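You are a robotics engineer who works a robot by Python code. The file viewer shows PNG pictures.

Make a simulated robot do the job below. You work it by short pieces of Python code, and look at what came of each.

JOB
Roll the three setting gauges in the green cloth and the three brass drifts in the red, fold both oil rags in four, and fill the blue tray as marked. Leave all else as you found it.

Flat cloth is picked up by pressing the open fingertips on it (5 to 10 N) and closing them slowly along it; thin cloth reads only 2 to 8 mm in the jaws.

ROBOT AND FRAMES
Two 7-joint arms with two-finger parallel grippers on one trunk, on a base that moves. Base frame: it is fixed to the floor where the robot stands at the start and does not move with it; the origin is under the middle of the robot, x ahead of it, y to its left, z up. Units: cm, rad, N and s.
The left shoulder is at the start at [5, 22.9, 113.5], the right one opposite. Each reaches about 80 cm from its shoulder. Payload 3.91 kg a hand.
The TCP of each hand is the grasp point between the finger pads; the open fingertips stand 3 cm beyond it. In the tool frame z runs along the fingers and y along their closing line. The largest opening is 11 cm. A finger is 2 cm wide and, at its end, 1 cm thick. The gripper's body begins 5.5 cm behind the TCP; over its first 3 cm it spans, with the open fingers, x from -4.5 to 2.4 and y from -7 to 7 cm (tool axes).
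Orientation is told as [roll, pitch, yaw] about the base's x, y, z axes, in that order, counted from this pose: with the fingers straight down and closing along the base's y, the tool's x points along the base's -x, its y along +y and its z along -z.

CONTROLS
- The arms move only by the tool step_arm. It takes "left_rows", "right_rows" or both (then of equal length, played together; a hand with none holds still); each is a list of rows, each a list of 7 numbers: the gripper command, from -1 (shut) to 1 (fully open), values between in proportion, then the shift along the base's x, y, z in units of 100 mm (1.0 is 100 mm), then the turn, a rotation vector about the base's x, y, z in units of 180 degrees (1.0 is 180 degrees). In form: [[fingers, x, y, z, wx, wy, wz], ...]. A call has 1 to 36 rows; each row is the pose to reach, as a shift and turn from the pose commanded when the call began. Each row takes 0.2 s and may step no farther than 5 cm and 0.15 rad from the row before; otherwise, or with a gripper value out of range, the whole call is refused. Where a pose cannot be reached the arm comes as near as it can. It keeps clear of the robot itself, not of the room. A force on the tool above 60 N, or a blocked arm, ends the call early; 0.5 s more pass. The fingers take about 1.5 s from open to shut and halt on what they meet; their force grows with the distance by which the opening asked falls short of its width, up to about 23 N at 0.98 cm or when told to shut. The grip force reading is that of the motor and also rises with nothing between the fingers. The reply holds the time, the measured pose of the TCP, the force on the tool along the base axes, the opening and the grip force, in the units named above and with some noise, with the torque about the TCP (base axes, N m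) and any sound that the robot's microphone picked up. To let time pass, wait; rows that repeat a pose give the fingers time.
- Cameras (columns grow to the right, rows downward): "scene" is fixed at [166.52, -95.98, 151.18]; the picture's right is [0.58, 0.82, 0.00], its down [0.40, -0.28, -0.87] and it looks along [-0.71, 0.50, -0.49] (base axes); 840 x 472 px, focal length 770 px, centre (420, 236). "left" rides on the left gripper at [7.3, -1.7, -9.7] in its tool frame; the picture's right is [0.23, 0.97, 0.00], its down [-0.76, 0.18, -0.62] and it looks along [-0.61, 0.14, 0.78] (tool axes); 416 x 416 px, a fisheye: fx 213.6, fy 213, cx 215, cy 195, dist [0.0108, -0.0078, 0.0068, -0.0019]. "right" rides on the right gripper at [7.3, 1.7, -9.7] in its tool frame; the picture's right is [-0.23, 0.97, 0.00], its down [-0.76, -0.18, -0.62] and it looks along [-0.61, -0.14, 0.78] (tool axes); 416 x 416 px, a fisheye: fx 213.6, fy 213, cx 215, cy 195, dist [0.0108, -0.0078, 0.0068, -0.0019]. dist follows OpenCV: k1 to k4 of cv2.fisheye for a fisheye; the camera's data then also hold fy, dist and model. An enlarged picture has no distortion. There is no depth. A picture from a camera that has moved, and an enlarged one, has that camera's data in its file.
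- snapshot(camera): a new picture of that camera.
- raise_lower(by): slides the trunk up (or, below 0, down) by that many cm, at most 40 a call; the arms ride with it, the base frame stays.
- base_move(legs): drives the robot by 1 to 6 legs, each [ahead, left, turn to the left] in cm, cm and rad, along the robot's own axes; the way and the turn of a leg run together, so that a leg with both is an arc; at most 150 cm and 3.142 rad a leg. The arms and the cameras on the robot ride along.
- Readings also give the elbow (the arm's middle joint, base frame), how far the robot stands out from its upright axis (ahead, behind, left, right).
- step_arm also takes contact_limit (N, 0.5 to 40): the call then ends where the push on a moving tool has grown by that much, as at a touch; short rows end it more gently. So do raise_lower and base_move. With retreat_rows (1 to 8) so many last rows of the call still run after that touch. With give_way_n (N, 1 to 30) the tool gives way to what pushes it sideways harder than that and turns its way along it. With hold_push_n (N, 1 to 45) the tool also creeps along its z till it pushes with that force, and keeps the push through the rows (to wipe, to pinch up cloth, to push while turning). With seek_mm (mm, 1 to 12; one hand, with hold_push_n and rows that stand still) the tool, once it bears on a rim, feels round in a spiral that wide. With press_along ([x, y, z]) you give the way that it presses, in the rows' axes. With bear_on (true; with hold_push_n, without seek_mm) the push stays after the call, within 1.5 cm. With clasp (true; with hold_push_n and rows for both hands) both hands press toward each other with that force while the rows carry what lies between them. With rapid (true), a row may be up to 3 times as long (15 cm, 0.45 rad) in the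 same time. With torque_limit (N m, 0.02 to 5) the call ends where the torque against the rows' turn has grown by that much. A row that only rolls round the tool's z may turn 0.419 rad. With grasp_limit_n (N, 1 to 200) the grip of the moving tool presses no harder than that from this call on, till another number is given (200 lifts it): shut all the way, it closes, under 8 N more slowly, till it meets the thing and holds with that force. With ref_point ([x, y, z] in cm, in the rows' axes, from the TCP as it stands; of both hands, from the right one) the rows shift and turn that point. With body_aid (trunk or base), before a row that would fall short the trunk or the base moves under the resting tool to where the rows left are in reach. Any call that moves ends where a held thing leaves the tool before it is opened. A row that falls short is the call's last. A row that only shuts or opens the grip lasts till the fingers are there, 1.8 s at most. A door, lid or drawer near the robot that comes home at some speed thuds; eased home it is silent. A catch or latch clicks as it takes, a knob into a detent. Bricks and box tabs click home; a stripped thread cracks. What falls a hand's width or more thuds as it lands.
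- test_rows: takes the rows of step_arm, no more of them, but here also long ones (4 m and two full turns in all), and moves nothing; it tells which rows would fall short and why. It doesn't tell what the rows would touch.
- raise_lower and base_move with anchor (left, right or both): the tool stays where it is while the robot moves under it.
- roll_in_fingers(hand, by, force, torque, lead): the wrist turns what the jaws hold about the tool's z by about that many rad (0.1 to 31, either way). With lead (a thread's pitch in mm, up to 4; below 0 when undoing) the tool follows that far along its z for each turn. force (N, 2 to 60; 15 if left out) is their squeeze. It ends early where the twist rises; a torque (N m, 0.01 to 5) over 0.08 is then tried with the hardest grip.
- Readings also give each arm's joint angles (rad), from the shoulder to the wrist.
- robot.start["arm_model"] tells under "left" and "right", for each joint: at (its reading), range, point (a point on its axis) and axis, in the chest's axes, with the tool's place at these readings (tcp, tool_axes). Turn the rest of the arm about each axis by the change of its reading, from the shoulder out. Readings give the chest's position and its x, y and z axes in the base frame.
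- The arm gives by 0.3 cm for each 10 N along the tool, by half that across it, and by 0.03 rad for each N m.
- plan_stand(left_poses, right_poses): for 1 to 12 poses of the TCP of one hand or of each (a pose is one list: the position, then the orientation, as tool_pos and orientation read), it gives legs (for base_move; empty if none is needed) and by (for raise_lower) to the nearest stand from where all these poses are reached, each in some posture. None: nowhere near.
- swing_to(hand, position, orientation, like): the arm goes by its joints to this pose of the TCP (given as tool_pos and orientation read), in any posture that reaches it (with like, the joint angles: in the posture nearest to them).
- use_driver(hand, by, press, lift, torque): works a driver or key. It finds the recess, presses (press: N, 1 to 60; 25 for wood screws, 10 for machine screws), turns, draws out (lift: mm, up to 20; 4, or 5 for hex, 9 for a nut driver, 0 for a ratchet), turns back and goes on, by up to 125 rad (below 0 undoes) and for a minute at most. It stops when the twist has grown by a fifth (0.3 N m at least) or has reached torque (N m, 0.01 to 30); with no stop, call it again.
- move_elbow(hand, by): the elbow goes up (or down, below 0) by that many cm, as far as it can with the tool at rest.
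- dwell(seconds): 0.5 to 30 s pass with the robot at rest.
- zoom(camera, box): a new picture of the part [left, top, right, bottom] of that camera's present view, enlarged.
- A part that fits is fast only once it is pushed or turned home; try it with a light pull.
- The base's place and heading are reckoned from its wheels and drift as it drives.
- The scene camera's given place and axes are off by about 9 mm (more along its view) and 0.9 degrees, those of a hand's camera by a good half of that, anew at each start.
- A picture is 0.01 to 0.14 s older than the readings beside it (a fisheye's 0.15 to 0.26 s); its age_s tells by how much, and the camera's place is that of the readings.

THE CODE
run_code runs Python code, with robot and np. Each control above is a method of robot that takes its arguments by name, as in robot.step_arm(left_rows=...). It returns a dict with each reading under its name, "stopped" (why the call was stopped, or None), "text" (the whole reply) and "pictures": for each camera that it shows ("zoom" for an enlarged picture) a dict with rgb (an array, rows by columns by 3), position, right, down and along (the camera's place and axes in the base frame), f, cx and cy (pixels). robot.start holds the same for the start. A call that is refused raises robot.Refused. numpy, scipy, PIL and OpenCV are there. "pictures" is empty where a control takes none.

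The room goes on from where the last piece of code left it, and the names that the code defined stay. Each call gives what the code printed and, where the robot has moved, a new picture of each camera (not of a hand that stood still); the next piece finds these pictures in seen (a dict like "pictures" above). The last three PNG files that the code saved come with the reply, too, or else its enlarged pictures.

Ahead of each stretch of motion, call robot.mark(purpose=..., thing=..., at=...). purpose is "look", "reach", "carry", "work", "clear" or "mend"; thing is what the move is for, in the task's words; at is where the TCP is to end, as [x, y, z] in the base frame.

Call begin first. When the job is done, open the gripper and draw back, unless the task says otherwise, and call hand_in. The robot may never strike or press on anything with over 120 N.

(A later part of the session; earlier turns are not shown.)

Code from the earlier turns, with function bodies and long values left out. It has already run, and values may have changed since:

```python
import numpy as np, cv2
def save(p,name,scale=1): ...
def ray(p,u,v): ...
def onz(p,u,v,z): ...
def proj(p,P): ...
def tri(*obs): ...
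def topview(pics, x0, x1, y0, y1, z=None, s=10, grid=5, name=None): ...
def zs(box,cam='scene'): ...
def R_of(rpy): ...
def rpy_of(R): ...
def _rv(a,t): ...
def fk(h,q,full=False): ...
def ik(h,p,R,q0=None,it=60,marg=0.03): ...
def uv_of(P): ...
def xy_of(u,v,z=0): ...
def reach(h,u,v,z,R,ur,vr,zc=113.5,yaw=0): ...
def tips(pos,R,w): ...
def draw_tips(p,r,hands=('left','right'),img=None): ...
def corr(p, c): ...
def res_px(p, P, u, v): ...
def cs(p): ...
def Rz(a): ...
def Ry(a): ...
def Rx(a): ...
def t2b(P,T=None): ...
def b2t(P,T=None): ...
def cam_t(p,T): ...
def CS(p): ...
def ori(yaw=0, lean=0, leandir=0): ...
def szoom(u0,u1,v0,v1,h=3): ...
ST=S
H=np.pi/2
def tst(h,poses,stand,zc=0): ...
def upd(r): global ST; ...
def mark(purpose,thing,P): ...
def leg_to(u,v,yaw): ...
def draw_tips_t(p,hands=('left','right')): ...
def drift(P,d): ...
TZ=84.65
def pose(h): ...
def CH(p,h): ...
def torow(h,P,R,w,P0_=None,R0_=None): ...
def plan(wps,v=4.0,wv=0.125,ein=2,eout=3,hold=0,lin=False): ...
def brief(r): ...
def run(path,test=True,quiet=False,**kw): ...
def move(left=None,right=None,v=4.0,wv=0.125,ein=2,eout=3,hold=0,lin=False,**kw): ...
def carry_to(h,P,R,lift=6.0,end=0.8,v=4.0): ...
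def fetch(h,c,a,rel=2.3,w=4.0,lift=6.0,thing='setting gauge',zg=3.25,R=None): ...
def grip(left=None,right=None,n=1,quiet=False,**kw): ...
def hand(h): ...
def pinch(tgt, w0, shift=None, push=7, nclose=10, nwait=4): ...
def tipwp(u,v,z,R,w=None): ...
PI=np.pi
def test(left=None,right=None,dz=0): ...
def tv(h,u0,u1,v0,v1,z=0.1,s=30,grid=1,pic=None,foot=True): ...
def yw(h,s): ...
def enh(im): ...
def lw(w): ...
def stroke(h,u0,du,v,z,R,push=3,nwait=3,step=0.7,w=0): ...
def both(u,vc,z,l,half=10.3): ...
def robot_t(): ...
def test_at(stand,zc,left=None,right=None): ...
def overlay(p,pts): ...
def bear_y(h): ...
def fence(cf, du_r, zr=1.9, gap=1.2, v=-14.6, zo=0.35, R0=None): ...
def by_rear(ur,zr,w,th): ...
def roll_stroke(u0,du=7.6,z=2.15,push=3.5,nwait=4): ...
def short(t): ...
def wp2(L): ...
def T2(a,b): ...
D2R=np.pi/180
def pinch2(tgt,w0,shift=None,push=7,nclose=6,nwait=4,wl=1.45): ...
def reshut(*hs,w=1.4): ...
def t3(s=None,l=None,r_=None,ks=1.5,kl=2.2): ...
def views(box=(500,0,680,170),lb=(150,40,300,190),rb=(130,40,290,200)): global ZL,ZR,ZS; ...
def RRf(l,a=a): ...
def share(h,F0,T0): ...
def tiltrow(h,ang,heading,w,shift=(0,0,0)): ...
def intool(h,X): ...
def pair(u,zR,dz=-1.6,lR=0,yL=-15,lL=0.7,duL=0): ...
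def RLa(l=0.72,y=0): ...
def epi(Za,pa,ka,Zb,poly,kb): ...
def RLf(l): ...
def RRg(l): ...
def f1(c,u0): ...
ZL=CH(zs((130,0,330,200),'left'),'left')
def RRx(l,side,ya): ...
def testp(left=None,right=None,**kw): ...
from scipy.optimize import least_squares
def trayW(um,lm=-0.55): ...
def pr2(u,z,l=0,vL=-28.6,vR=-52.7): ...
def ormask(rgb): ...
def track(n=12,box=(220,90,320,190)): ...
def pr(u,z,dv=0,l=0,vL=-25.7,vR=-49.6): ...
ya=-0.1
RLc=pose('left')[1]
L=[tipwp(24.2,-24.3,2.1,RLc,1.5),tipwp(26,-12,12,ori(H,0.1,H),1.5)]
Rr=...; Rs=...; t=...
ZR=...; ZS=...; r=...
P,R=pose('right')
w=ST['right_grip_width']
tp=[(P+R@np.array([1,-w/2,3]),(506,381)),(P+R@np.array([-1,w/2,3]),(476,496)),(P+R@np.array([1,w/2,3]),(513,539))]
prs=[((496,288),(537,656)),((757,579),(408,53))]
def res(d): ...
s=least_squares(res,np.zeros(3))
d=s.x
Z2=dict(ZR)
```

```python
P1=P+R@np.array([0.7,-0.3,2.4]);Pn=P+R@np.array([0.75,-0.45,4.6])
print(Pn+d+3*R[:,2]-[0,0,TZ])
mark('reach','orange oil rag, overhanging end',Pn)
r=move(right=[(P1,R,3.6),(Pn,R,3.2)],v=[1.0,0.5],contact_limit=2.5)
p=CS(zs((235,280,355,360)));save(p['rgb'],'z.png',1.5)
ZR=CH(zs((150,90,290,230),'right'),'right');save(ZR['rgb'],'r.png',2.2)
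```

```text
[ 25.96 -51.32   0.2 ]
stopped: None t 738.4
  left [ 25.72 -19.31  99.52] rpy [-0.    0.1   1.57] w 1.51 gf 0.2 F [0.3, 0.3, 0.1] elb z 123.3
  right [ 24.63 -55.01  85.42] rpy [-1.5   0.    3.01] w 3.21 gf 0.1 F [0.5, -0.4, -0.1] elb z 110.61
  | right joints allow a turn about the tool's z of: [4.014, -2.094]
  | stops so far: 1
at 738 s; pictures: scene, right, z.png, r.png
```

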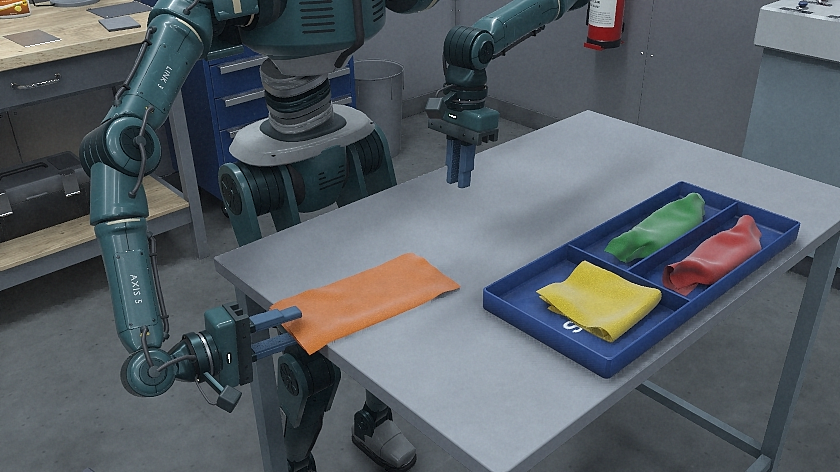

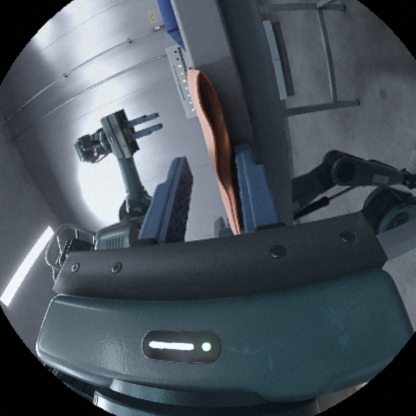

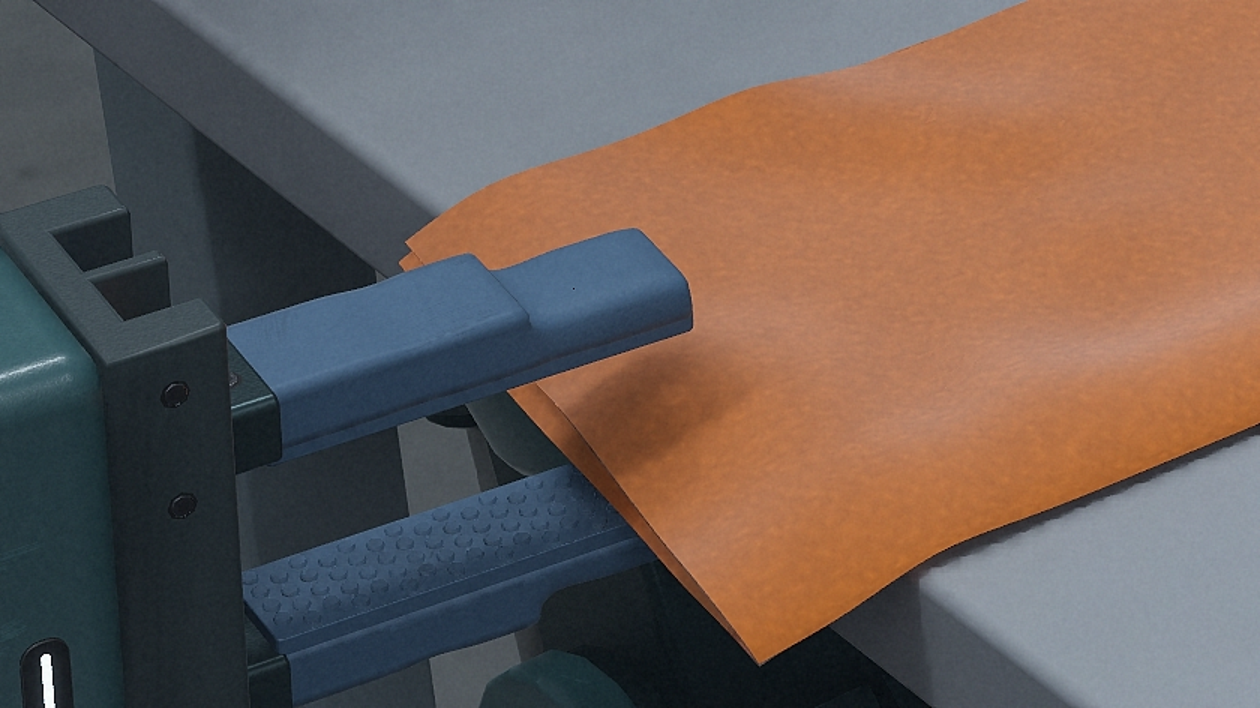

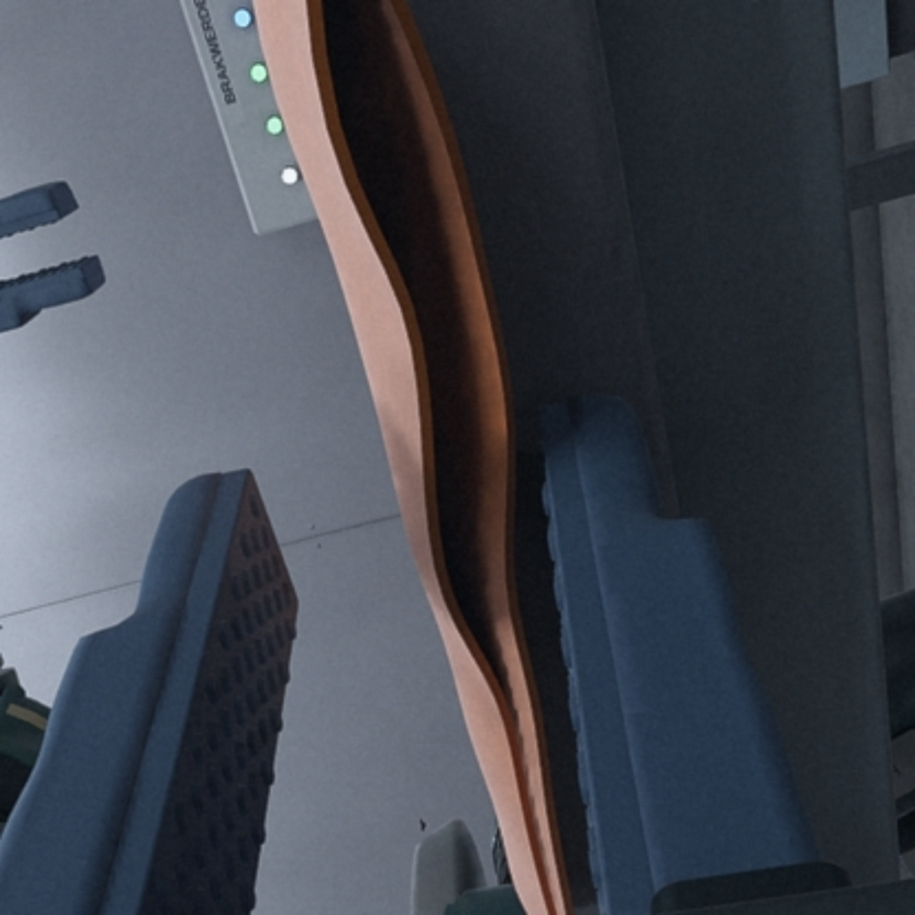

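```python
P,R=pose('right')
rows=[(P+np.array([0,0.05,0.2])*k,R,w) for k,w in ((0.2,2.5),(0.5,1.7),(0.9,0),(1,0),(1,0),(1,0))]
r=run({'right':rows},test=False)
p=CS(zs((235,280,355,360)));save(p['rgb'],'z.png',1.5)
ZR=CH(zs((150,90,290,230),'right'),'right');save(ZR['rgb'],'r.png',2.2)
p=szoom(38,66,-32,-6,5);save(topview(p,38,68,-32,-6,z=TZ+1.5,s=28,grid=1),'t.png',1)
```

```text
stopped: None t 740.6
  left [ 25.73 -19.3   99.52] rpy [-0.    0.1   1.57] w 1.51 gf 0.1 F [0.1, 0.6, 0.2] elb z 123.3
  right [ 24.63 -54.87  85.59] rpy [-1.5   0.    3.01] w 0.27 gf 22.9 F [0.7, -0.3, -0.4] elb z 111.02
  | right joints allow a turn about the tool's z of: [4.014, -2.094]
  | stops so far: 1
at 741 s; pictures: scene, right, z.png, r.png, t.png
```

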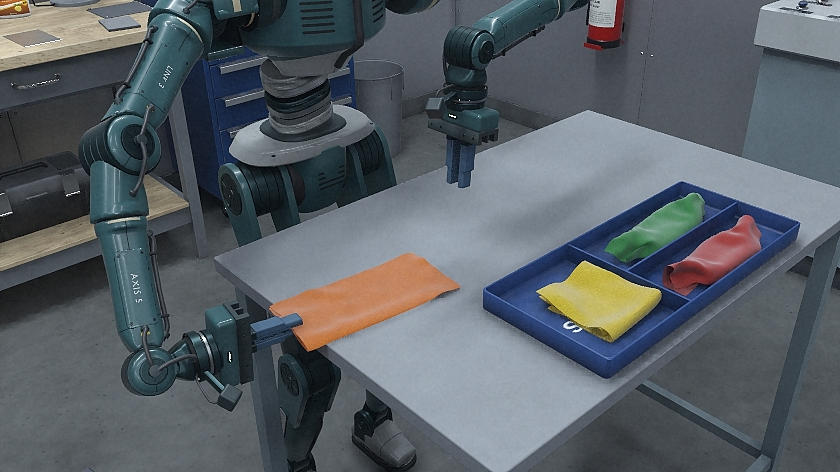

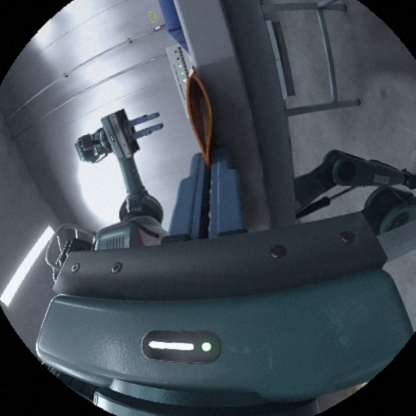

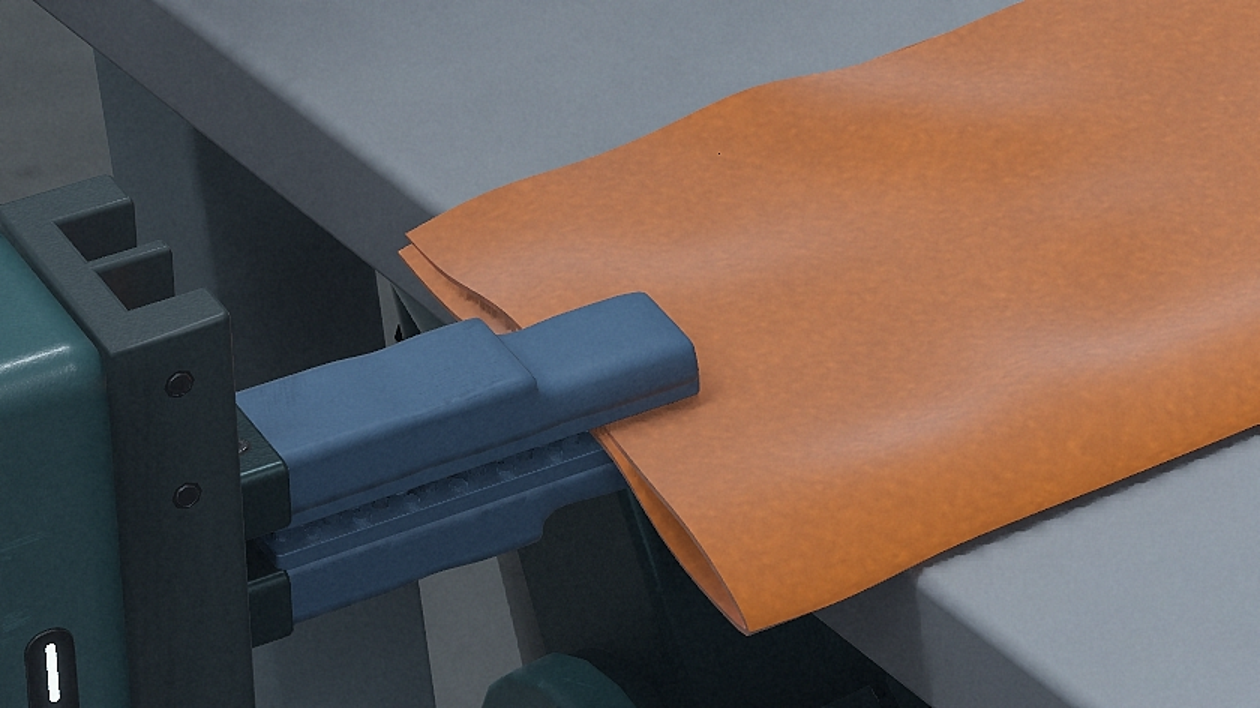

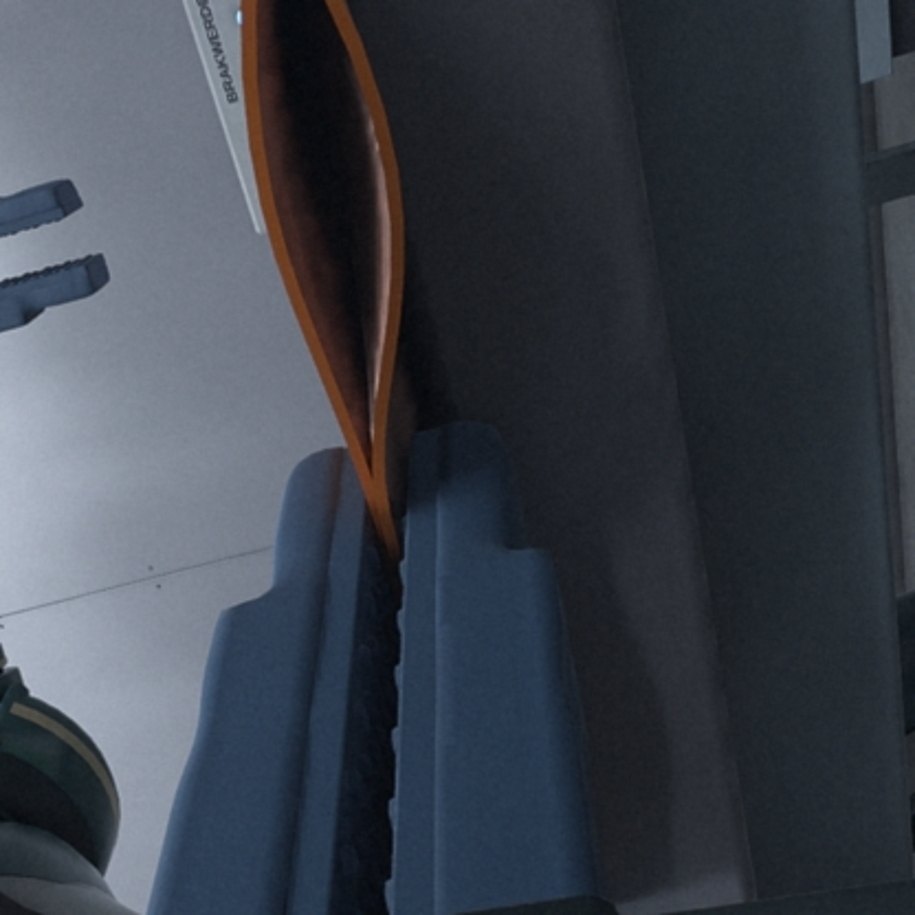

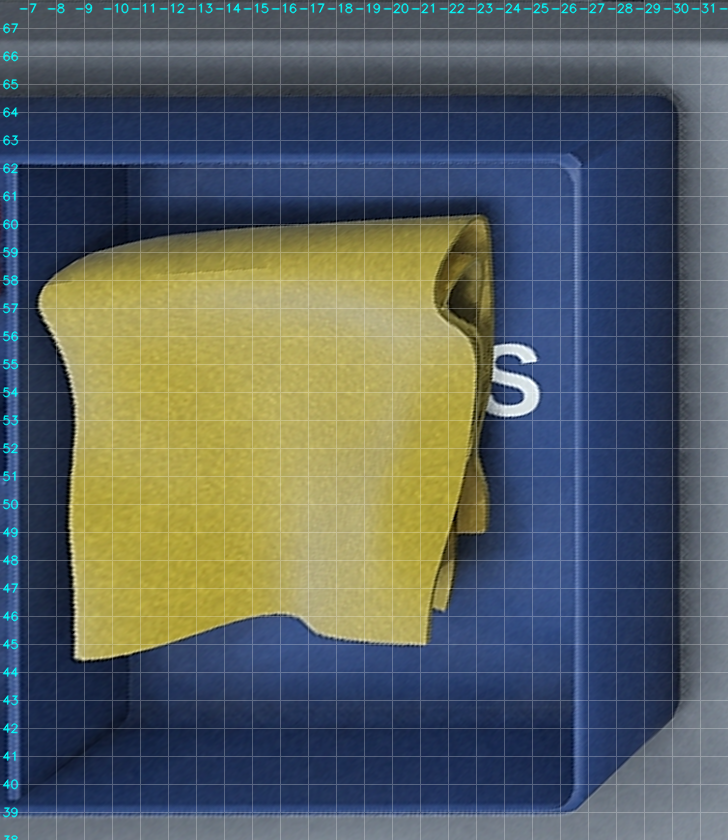

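```python
hd=-0.13;y0=-PI+hd;vv=-22.0
Rr=[tipwp(25.1,-52.1,3.4,ori(y0,1.4,-H+hd),0),tipwp(25.6,-49,10,ori(y0,1.0,-H+hd),0),tipwp(26.5,-43,18,ori(y0,0.55,-H+hd),0),tipwp(28,-36,25.5,ori(y0+0.15,0.2,-H),0),tipwp(33,-27,30,ori(-125*D2R,0,0),0),tipwp(39,vv,30,ori(-H,0,0),0)]
L=[tipwp(26,-17,13,ori(H,0.2,H),1.5),tipwp(27,-11,15,ori(H,0.4,H),1.5),tipwp(29,-4,17,ori(H,0.6,H),1.5),tipwp(31,2,18,ori(H,0.8,H),1.5),tipwp(33,6,18,ori(H,0.95,H),1.5),tipwp(34,8,18,ori(H,1.0,H),1.5)]
Wl=[tipwp(42.8,vv,28.8,RRg(0),0),tipwp(43.6,vv,26.4,RRg(-0.02),0),tipwp(45.2,vv,24.4,RRg(-0.1),0),tipwp(48.8,vv,21.5,RRg(-0.26),0),tipwp(53,vv,16.8,RRg(-0.45),0),tipwp(56,vv,12.5,RRg(-0.58),0)]
t=testp(L,Rr,v=[1.3,2,2.2,2.4,2.4,1.6],wv=0.11,eout=5,hold=4);t2=testp(None,Rr+Wl,v=2.2,wv=0.11);print(t,t2)
if t=='OK':
    mark('carry','orange oil rag',Rr[-1][0])
    r=move(left=L,right=Rr,v=[1.3,2,2.2,2.4,2.4,1.6],wv=0.11,eout=5,hold=4)
    views(box=(400,50,700,330),lb=(110,0,290,180),rb=(110,20,350,260))
```

```text
OK OK
stopped: None t 749.5
  left [ 33.97  10.5  104.34] rpy [-0.    1.    1.57] w 1.51 gf 0.1 F [-0.2, -0.6, 0.4] elb z 119.29
  right [ 39.04 -22.07 117.63] rpy [-0.   -0.   -1.57] w 0.27 gf 23.2 F [0.7, -0.4, -0.7] elb z 135.0
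  | left joints allow a turn about the tool's z of: [1.396, -4.887]
  | right joints allow a turn about the tool's z of: [4.014, -2.269]
  | stops so far: 1
at 750 s; pictures: scene, right, left, z.png, l.png, r.png
```

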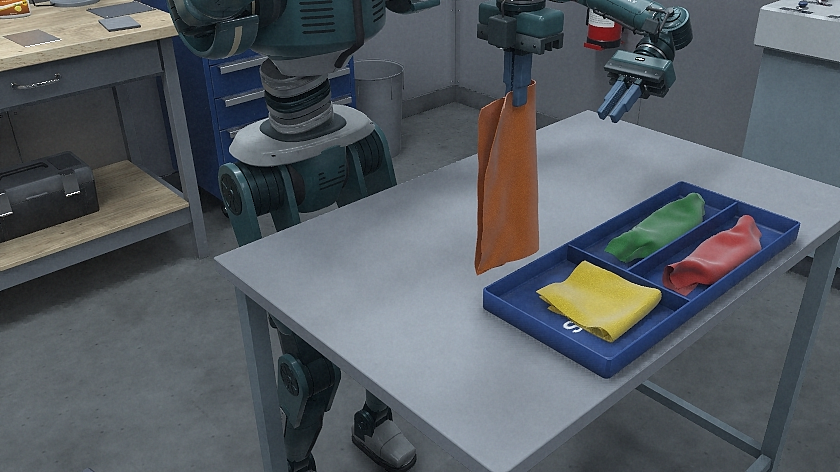

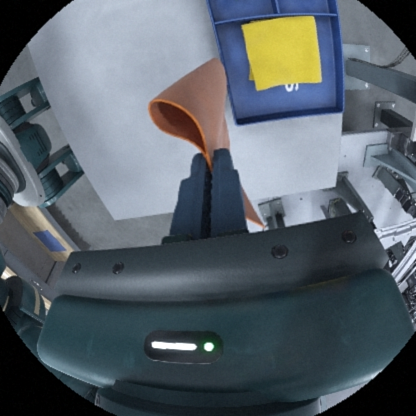

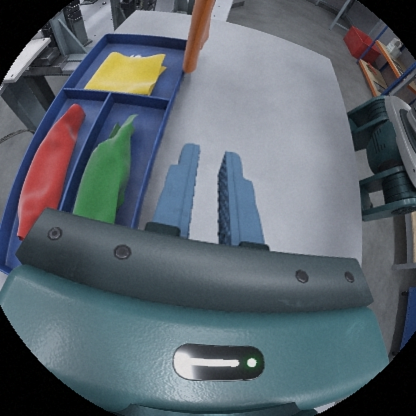

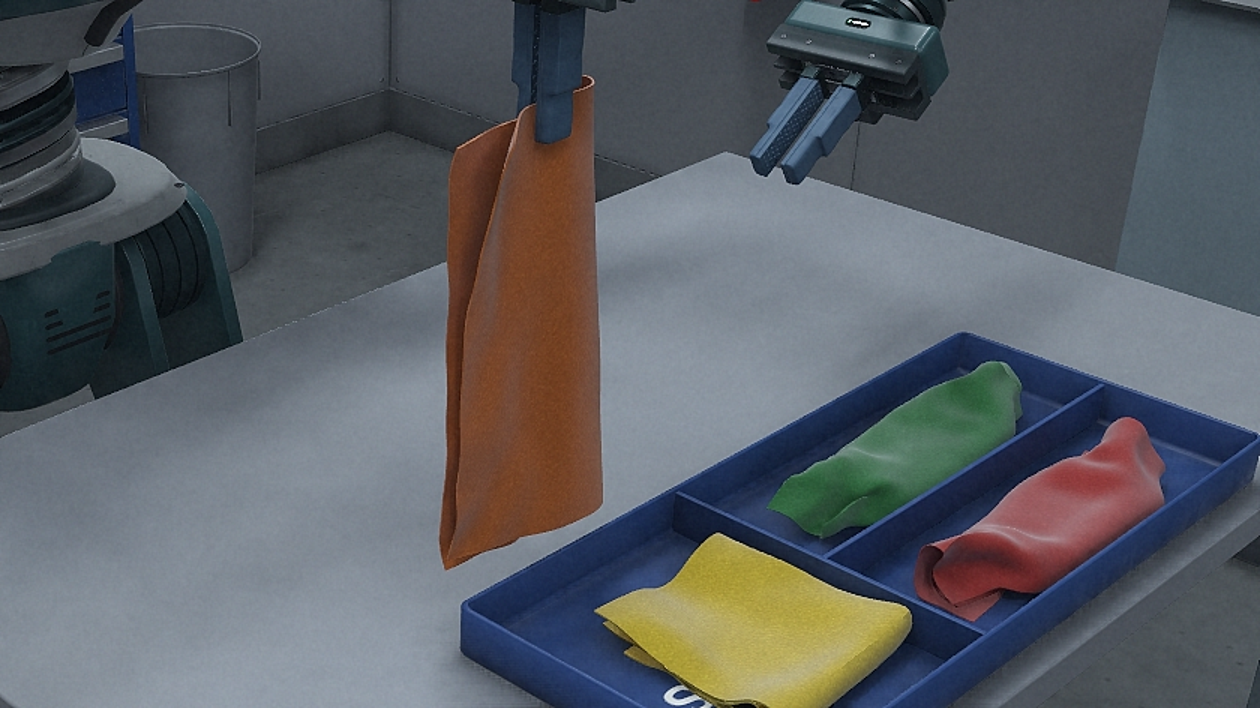

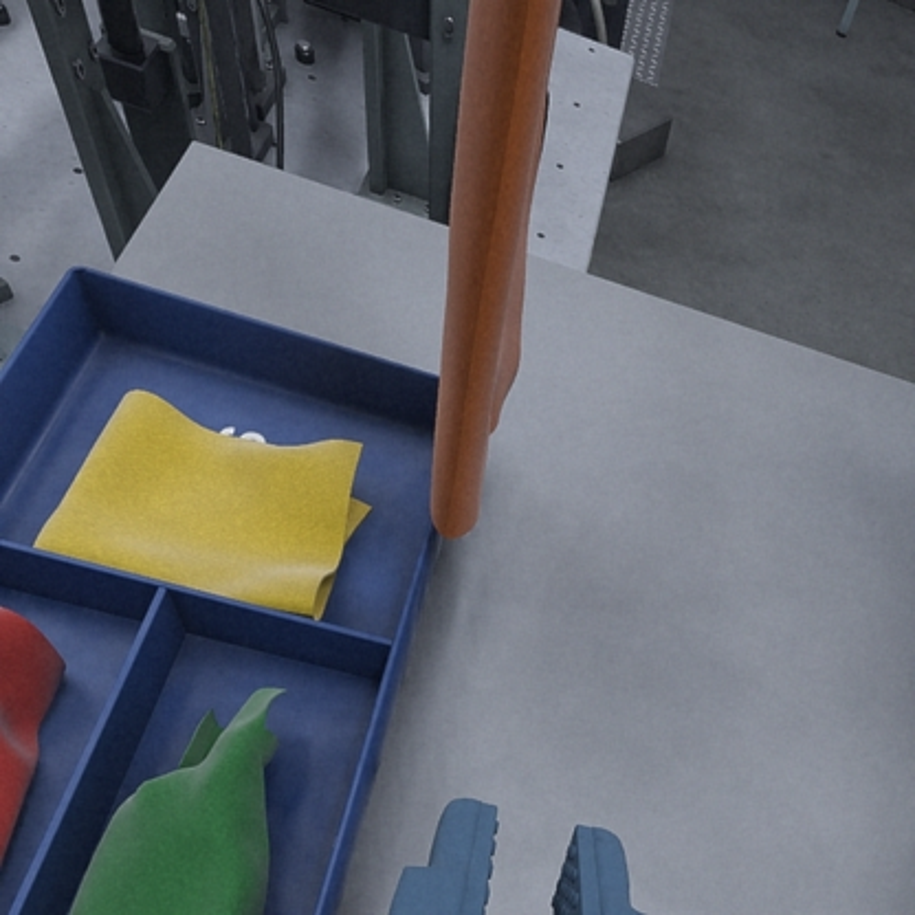

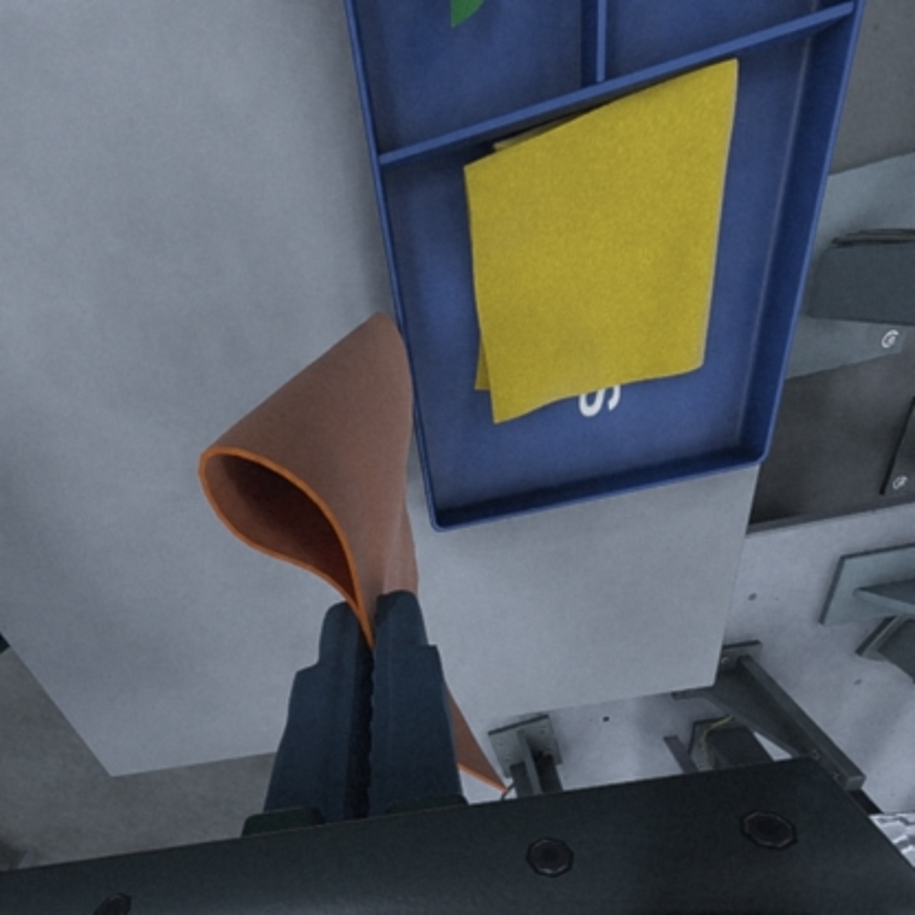

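```python
print('fold bottom',t3((602,507),(455,538),(382,313)))
print('open bottom',t3((446,569),(492,434)))
print('yellow top corner',t3((595,609),(362,443),(494,423)),'tube',t3((718,533),(320,574),(465,165)))
print('tray corner',t3((466,603),None,(436,528)))
for nm,Z,q in (('r',ZR,(436,528)),('r2',ZR,(380,160)),('l',ZL,(392,645))): print(nm,onz(Z,q[0]/2.2,q[1]/2.2,TZ+3.3))
```

```text
fold bottom (array([ 39.85, -15.87,   4.46]), [0.72, 0.94, 0.4])
open bottom (array([ 38.19, -26.5 ,   3.29]), [0.41, 0.41])
yellow top corner (array([ 45.93, -23.2 ,   2.86]), [0.55, 0.59, 0.43]) tube (array([ 45.62, -11.49,   3.67]), [0.79, 1.02, 0.38])
tray corner (array([ 41.44, -29.11,   3.97]), [0.33, 0.33])
r [ 41.18 -29.56  87.95]
r2 [41.5  -9.89 87.95]
l [40.82 -9.59 87.95]
at 750 s; pictures: none, as the robot has not moved
```

```python
vv=-21.4
Wl=[tipwp(43.4,vv,30.0,RRg(0),0),tipwp(44.3,vv,27.5,RRg(-0.02),0),tipwp(45.6,vv,25.3,RRg(-0.1),0),tipwp(49.0,vv,22.3,RRg(-0.26),0),tipwp(53,vv,17.4,RRg(-0.45),0),tipwp(56,vv,12.8,RRg(-0.58),0)]
mark('work','orange oil rag, second fold in RAGS',Wl[-1][0])
r=move(right=Wl,v=[1.1,1.0,1.1,1.4,1.5,1.5],wv=0.09,ein=3,hold=1)
p=szoom(38,66,-32,-6,12);save(p['rgb'],'z.png',1.5)
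save(tv('right',36,68,-34,-4,z=1.0,s=26,grid=1),'r.png',1)
save(CH(zs((80,0,230,150),'left'),'left')['rgb'],'l.png',2.2)
```

```text
stopped: None t 754.9
  left [ 33.97  10.52 104.33] rpy [-0.    1.    1.57] w 1.51 gf 0.0 F [-0.1, -0.1, 0.1] elb z 119.29
  right [ 54.35 -21.43  99.97] rpy [ 0.58  0.   -1.57] w 0.27 gf 23.1 F [0.6, -0.2, -0.5] elb z 124.5
  | right joints allow a turn about the tool's z of: [3.665, -2.269]
  | stops so far: 1
at 756 s; pictures: scene, right, z.png, r.png, l.png
```

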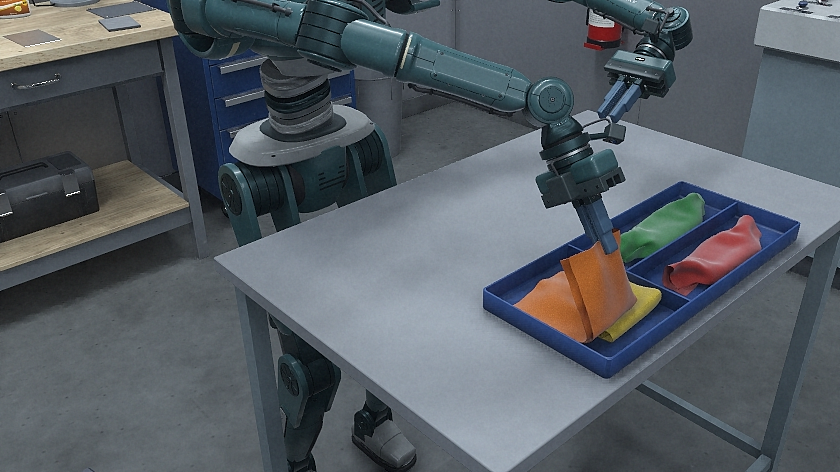

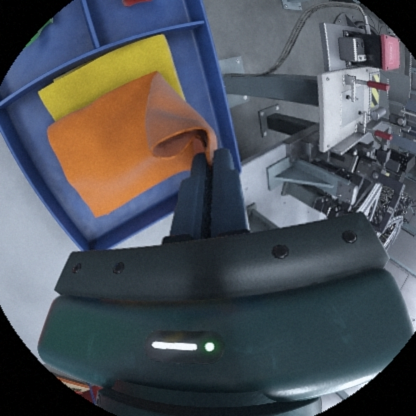

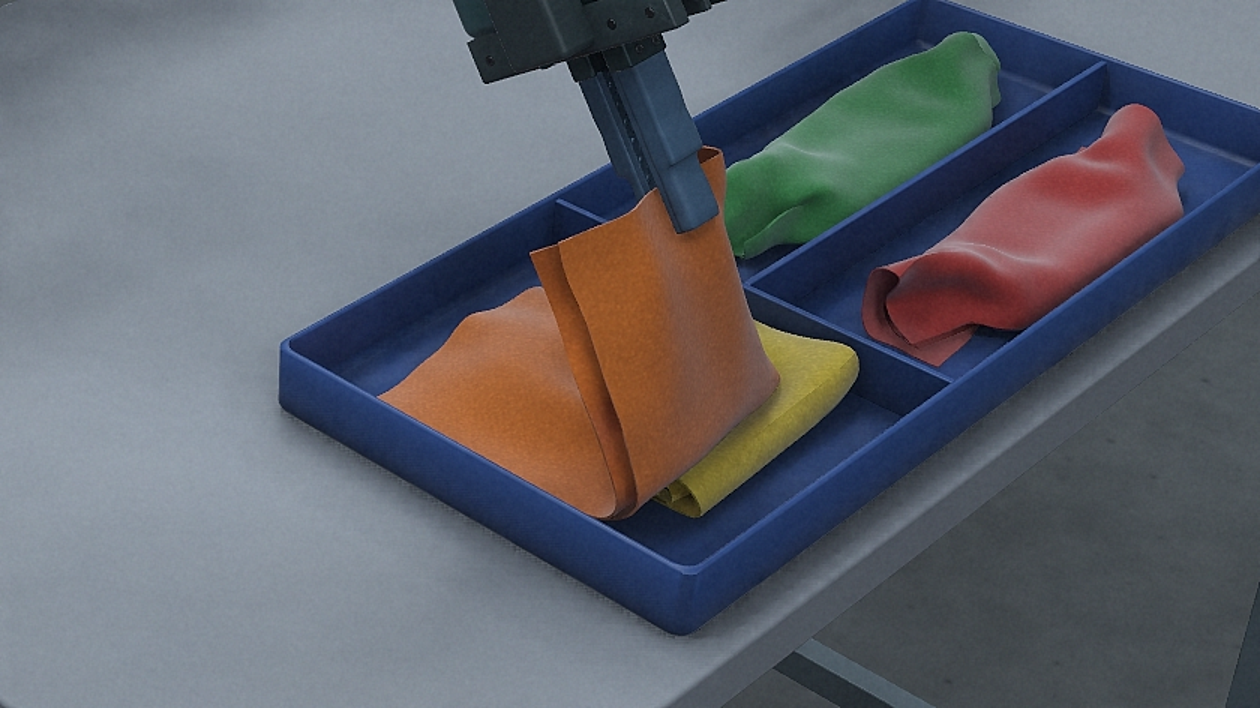

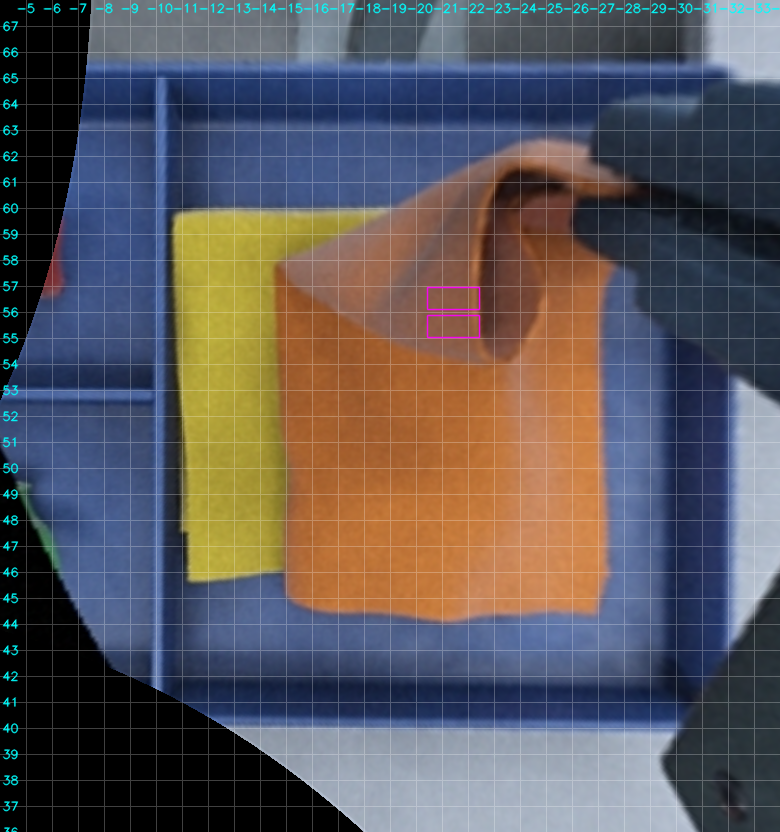

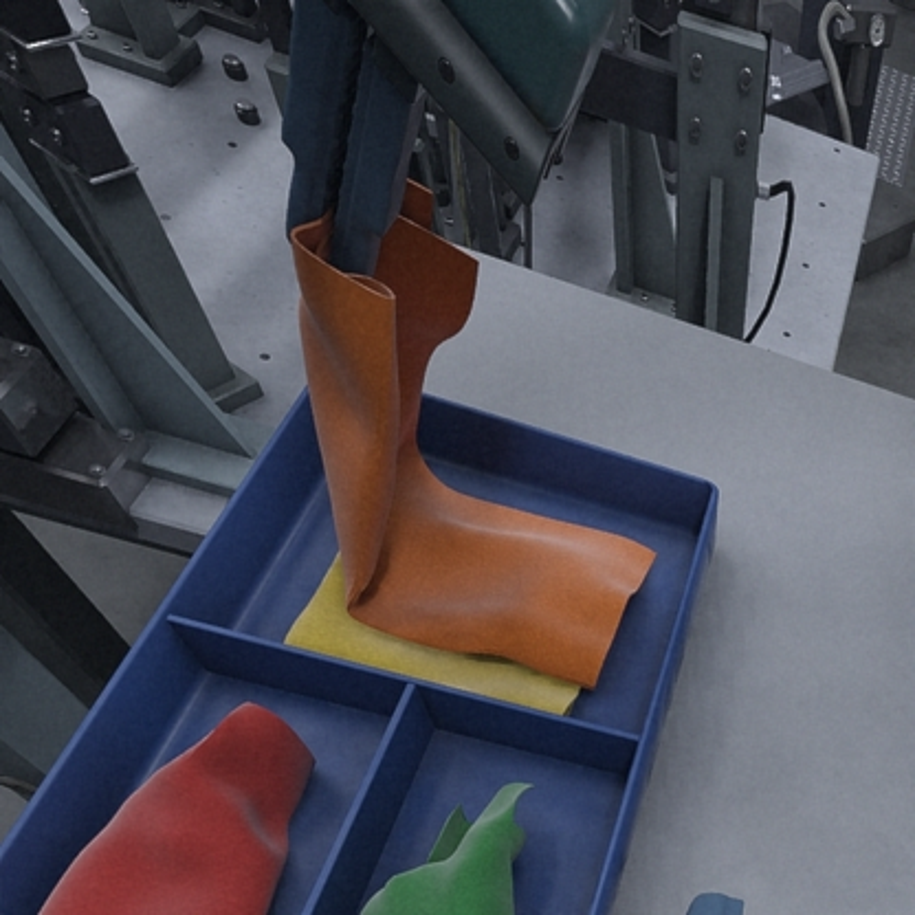

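```python
W=[tipwp(53,-21.0,11.8,RRg(-0.6),0),tipwp(50.2,-20.3,10.0,ori(-H-0.12,-0.65,0),0),tipwp(48.2,-19.6,8.0,ori(-H-0.2,-0.7,0),0)]
mark('work','orange oil rag, second fold in RAGS',W[-1][0])
r=move(right=W,v=1.3,wv=0.09,hold=1)
p=szoom(38,66,-32,-6,10);save(p['rgb'],'z.png',1.5)
save(CH(zs((90,30,310,250),'right'),'right')['rgb'],'r.png',2.2)
save(CH(zs((95,10,225,140),'left'),'left')['rgb'],'l.png',2.2)
```

```text
stopped: None t 758.4
  left [ 33.97  10.5  104.25] rpy [-0.    1.    1.57] w 1.51 gf 0.1 F [0.3, -0.2, 0.3] elb z 119.29
  right [ 46.25 -19.63  94.91] rpy [ 0.69  0.13 -1.73] w 0.27 gf 23.2 F [0.7, -0.1, -0.5] elb z 124.8
  | right joints allow a turn about the tool's z of: [3.316, -3.316]
  | stops so far: 1
at 759 s; pictures: scene, right, z.png, r.png, l.png
```

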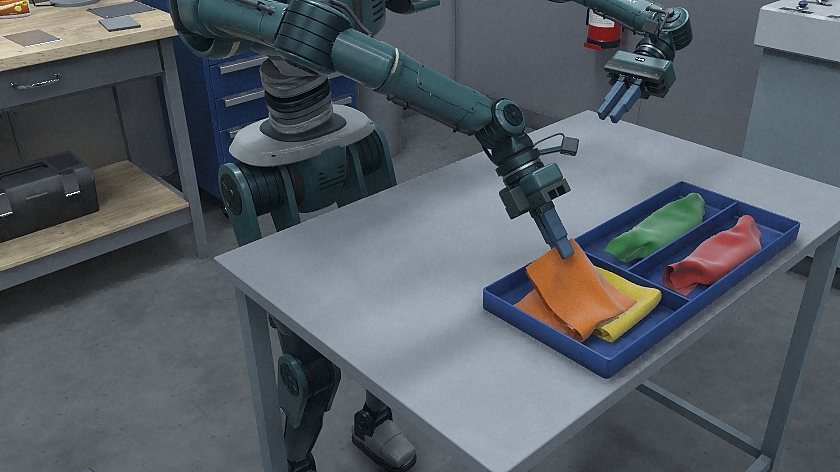

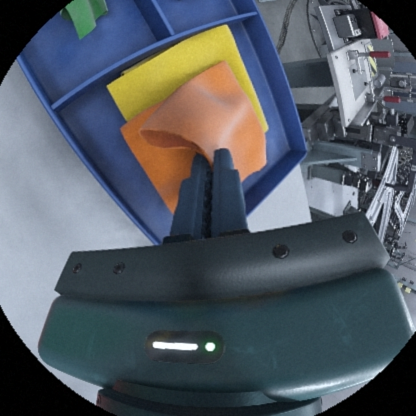

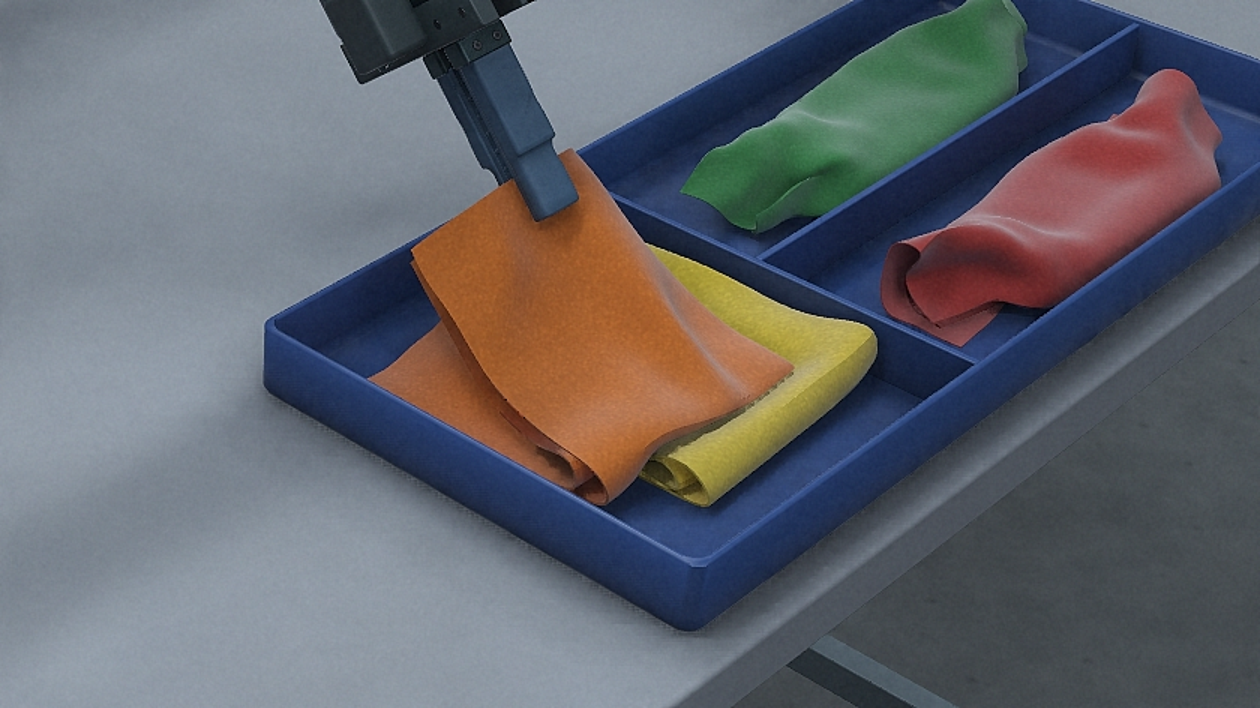

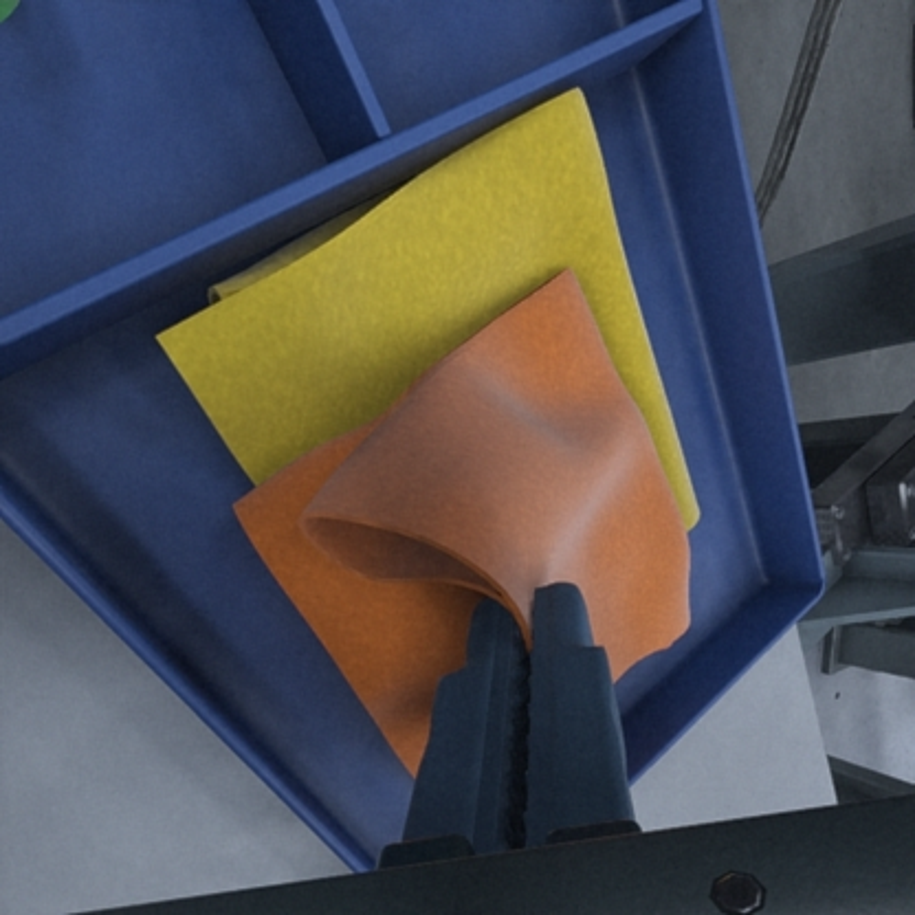

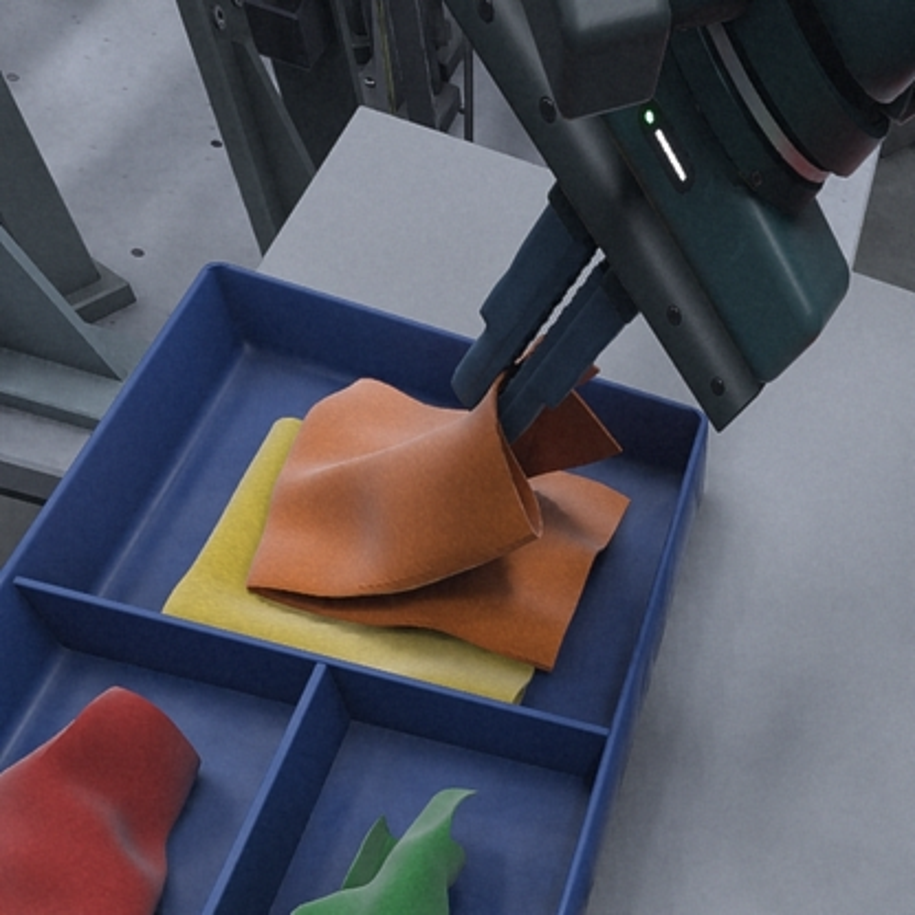

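```python
W=[tipwp(46.9,-20.0,5.9,ori(-H-0.12,-0.7,0),0),tipwp(46.0,-21.0,3.9,ori(-H-0.02,-0.72,0),0)]
mark('work','orange oil rag, second fold in RAGS',W[-1][0])
r=move(right=W,v=1.0,wv=0.07,hold=1)
p=szoom(38,66,-32,-6,8);save(p['rgb'],'z.png',1.5)
save(tv('right',38,68,-32,-6,z=2.5,s=28,grid=1),'r.png',1)
save(CH(zs((95,20,215,140),'left'),'left')['rgb'],'l.png',2.2)
```

```text
stopped: None t 760.7
  left [ 33.97  10.5  104.27] rpy [-0.    1.    1.57] w 1.51 gf 0.2 F [0.1, -0.1, 0.2] elb z 119.38
  right [ 44.01 -20.95  90.88] rpy [ 0.72  0.01 -1.58] w 0.27 gf 22.8 F [0.6, -0.5, -0.4] elb z 122.57
  | right joints allow a turn about the tool's z of: [3.316, -3.491]
  | stops so far: 1
at 761 s; pictures: scene, right, z.png, r.png, l.png
```

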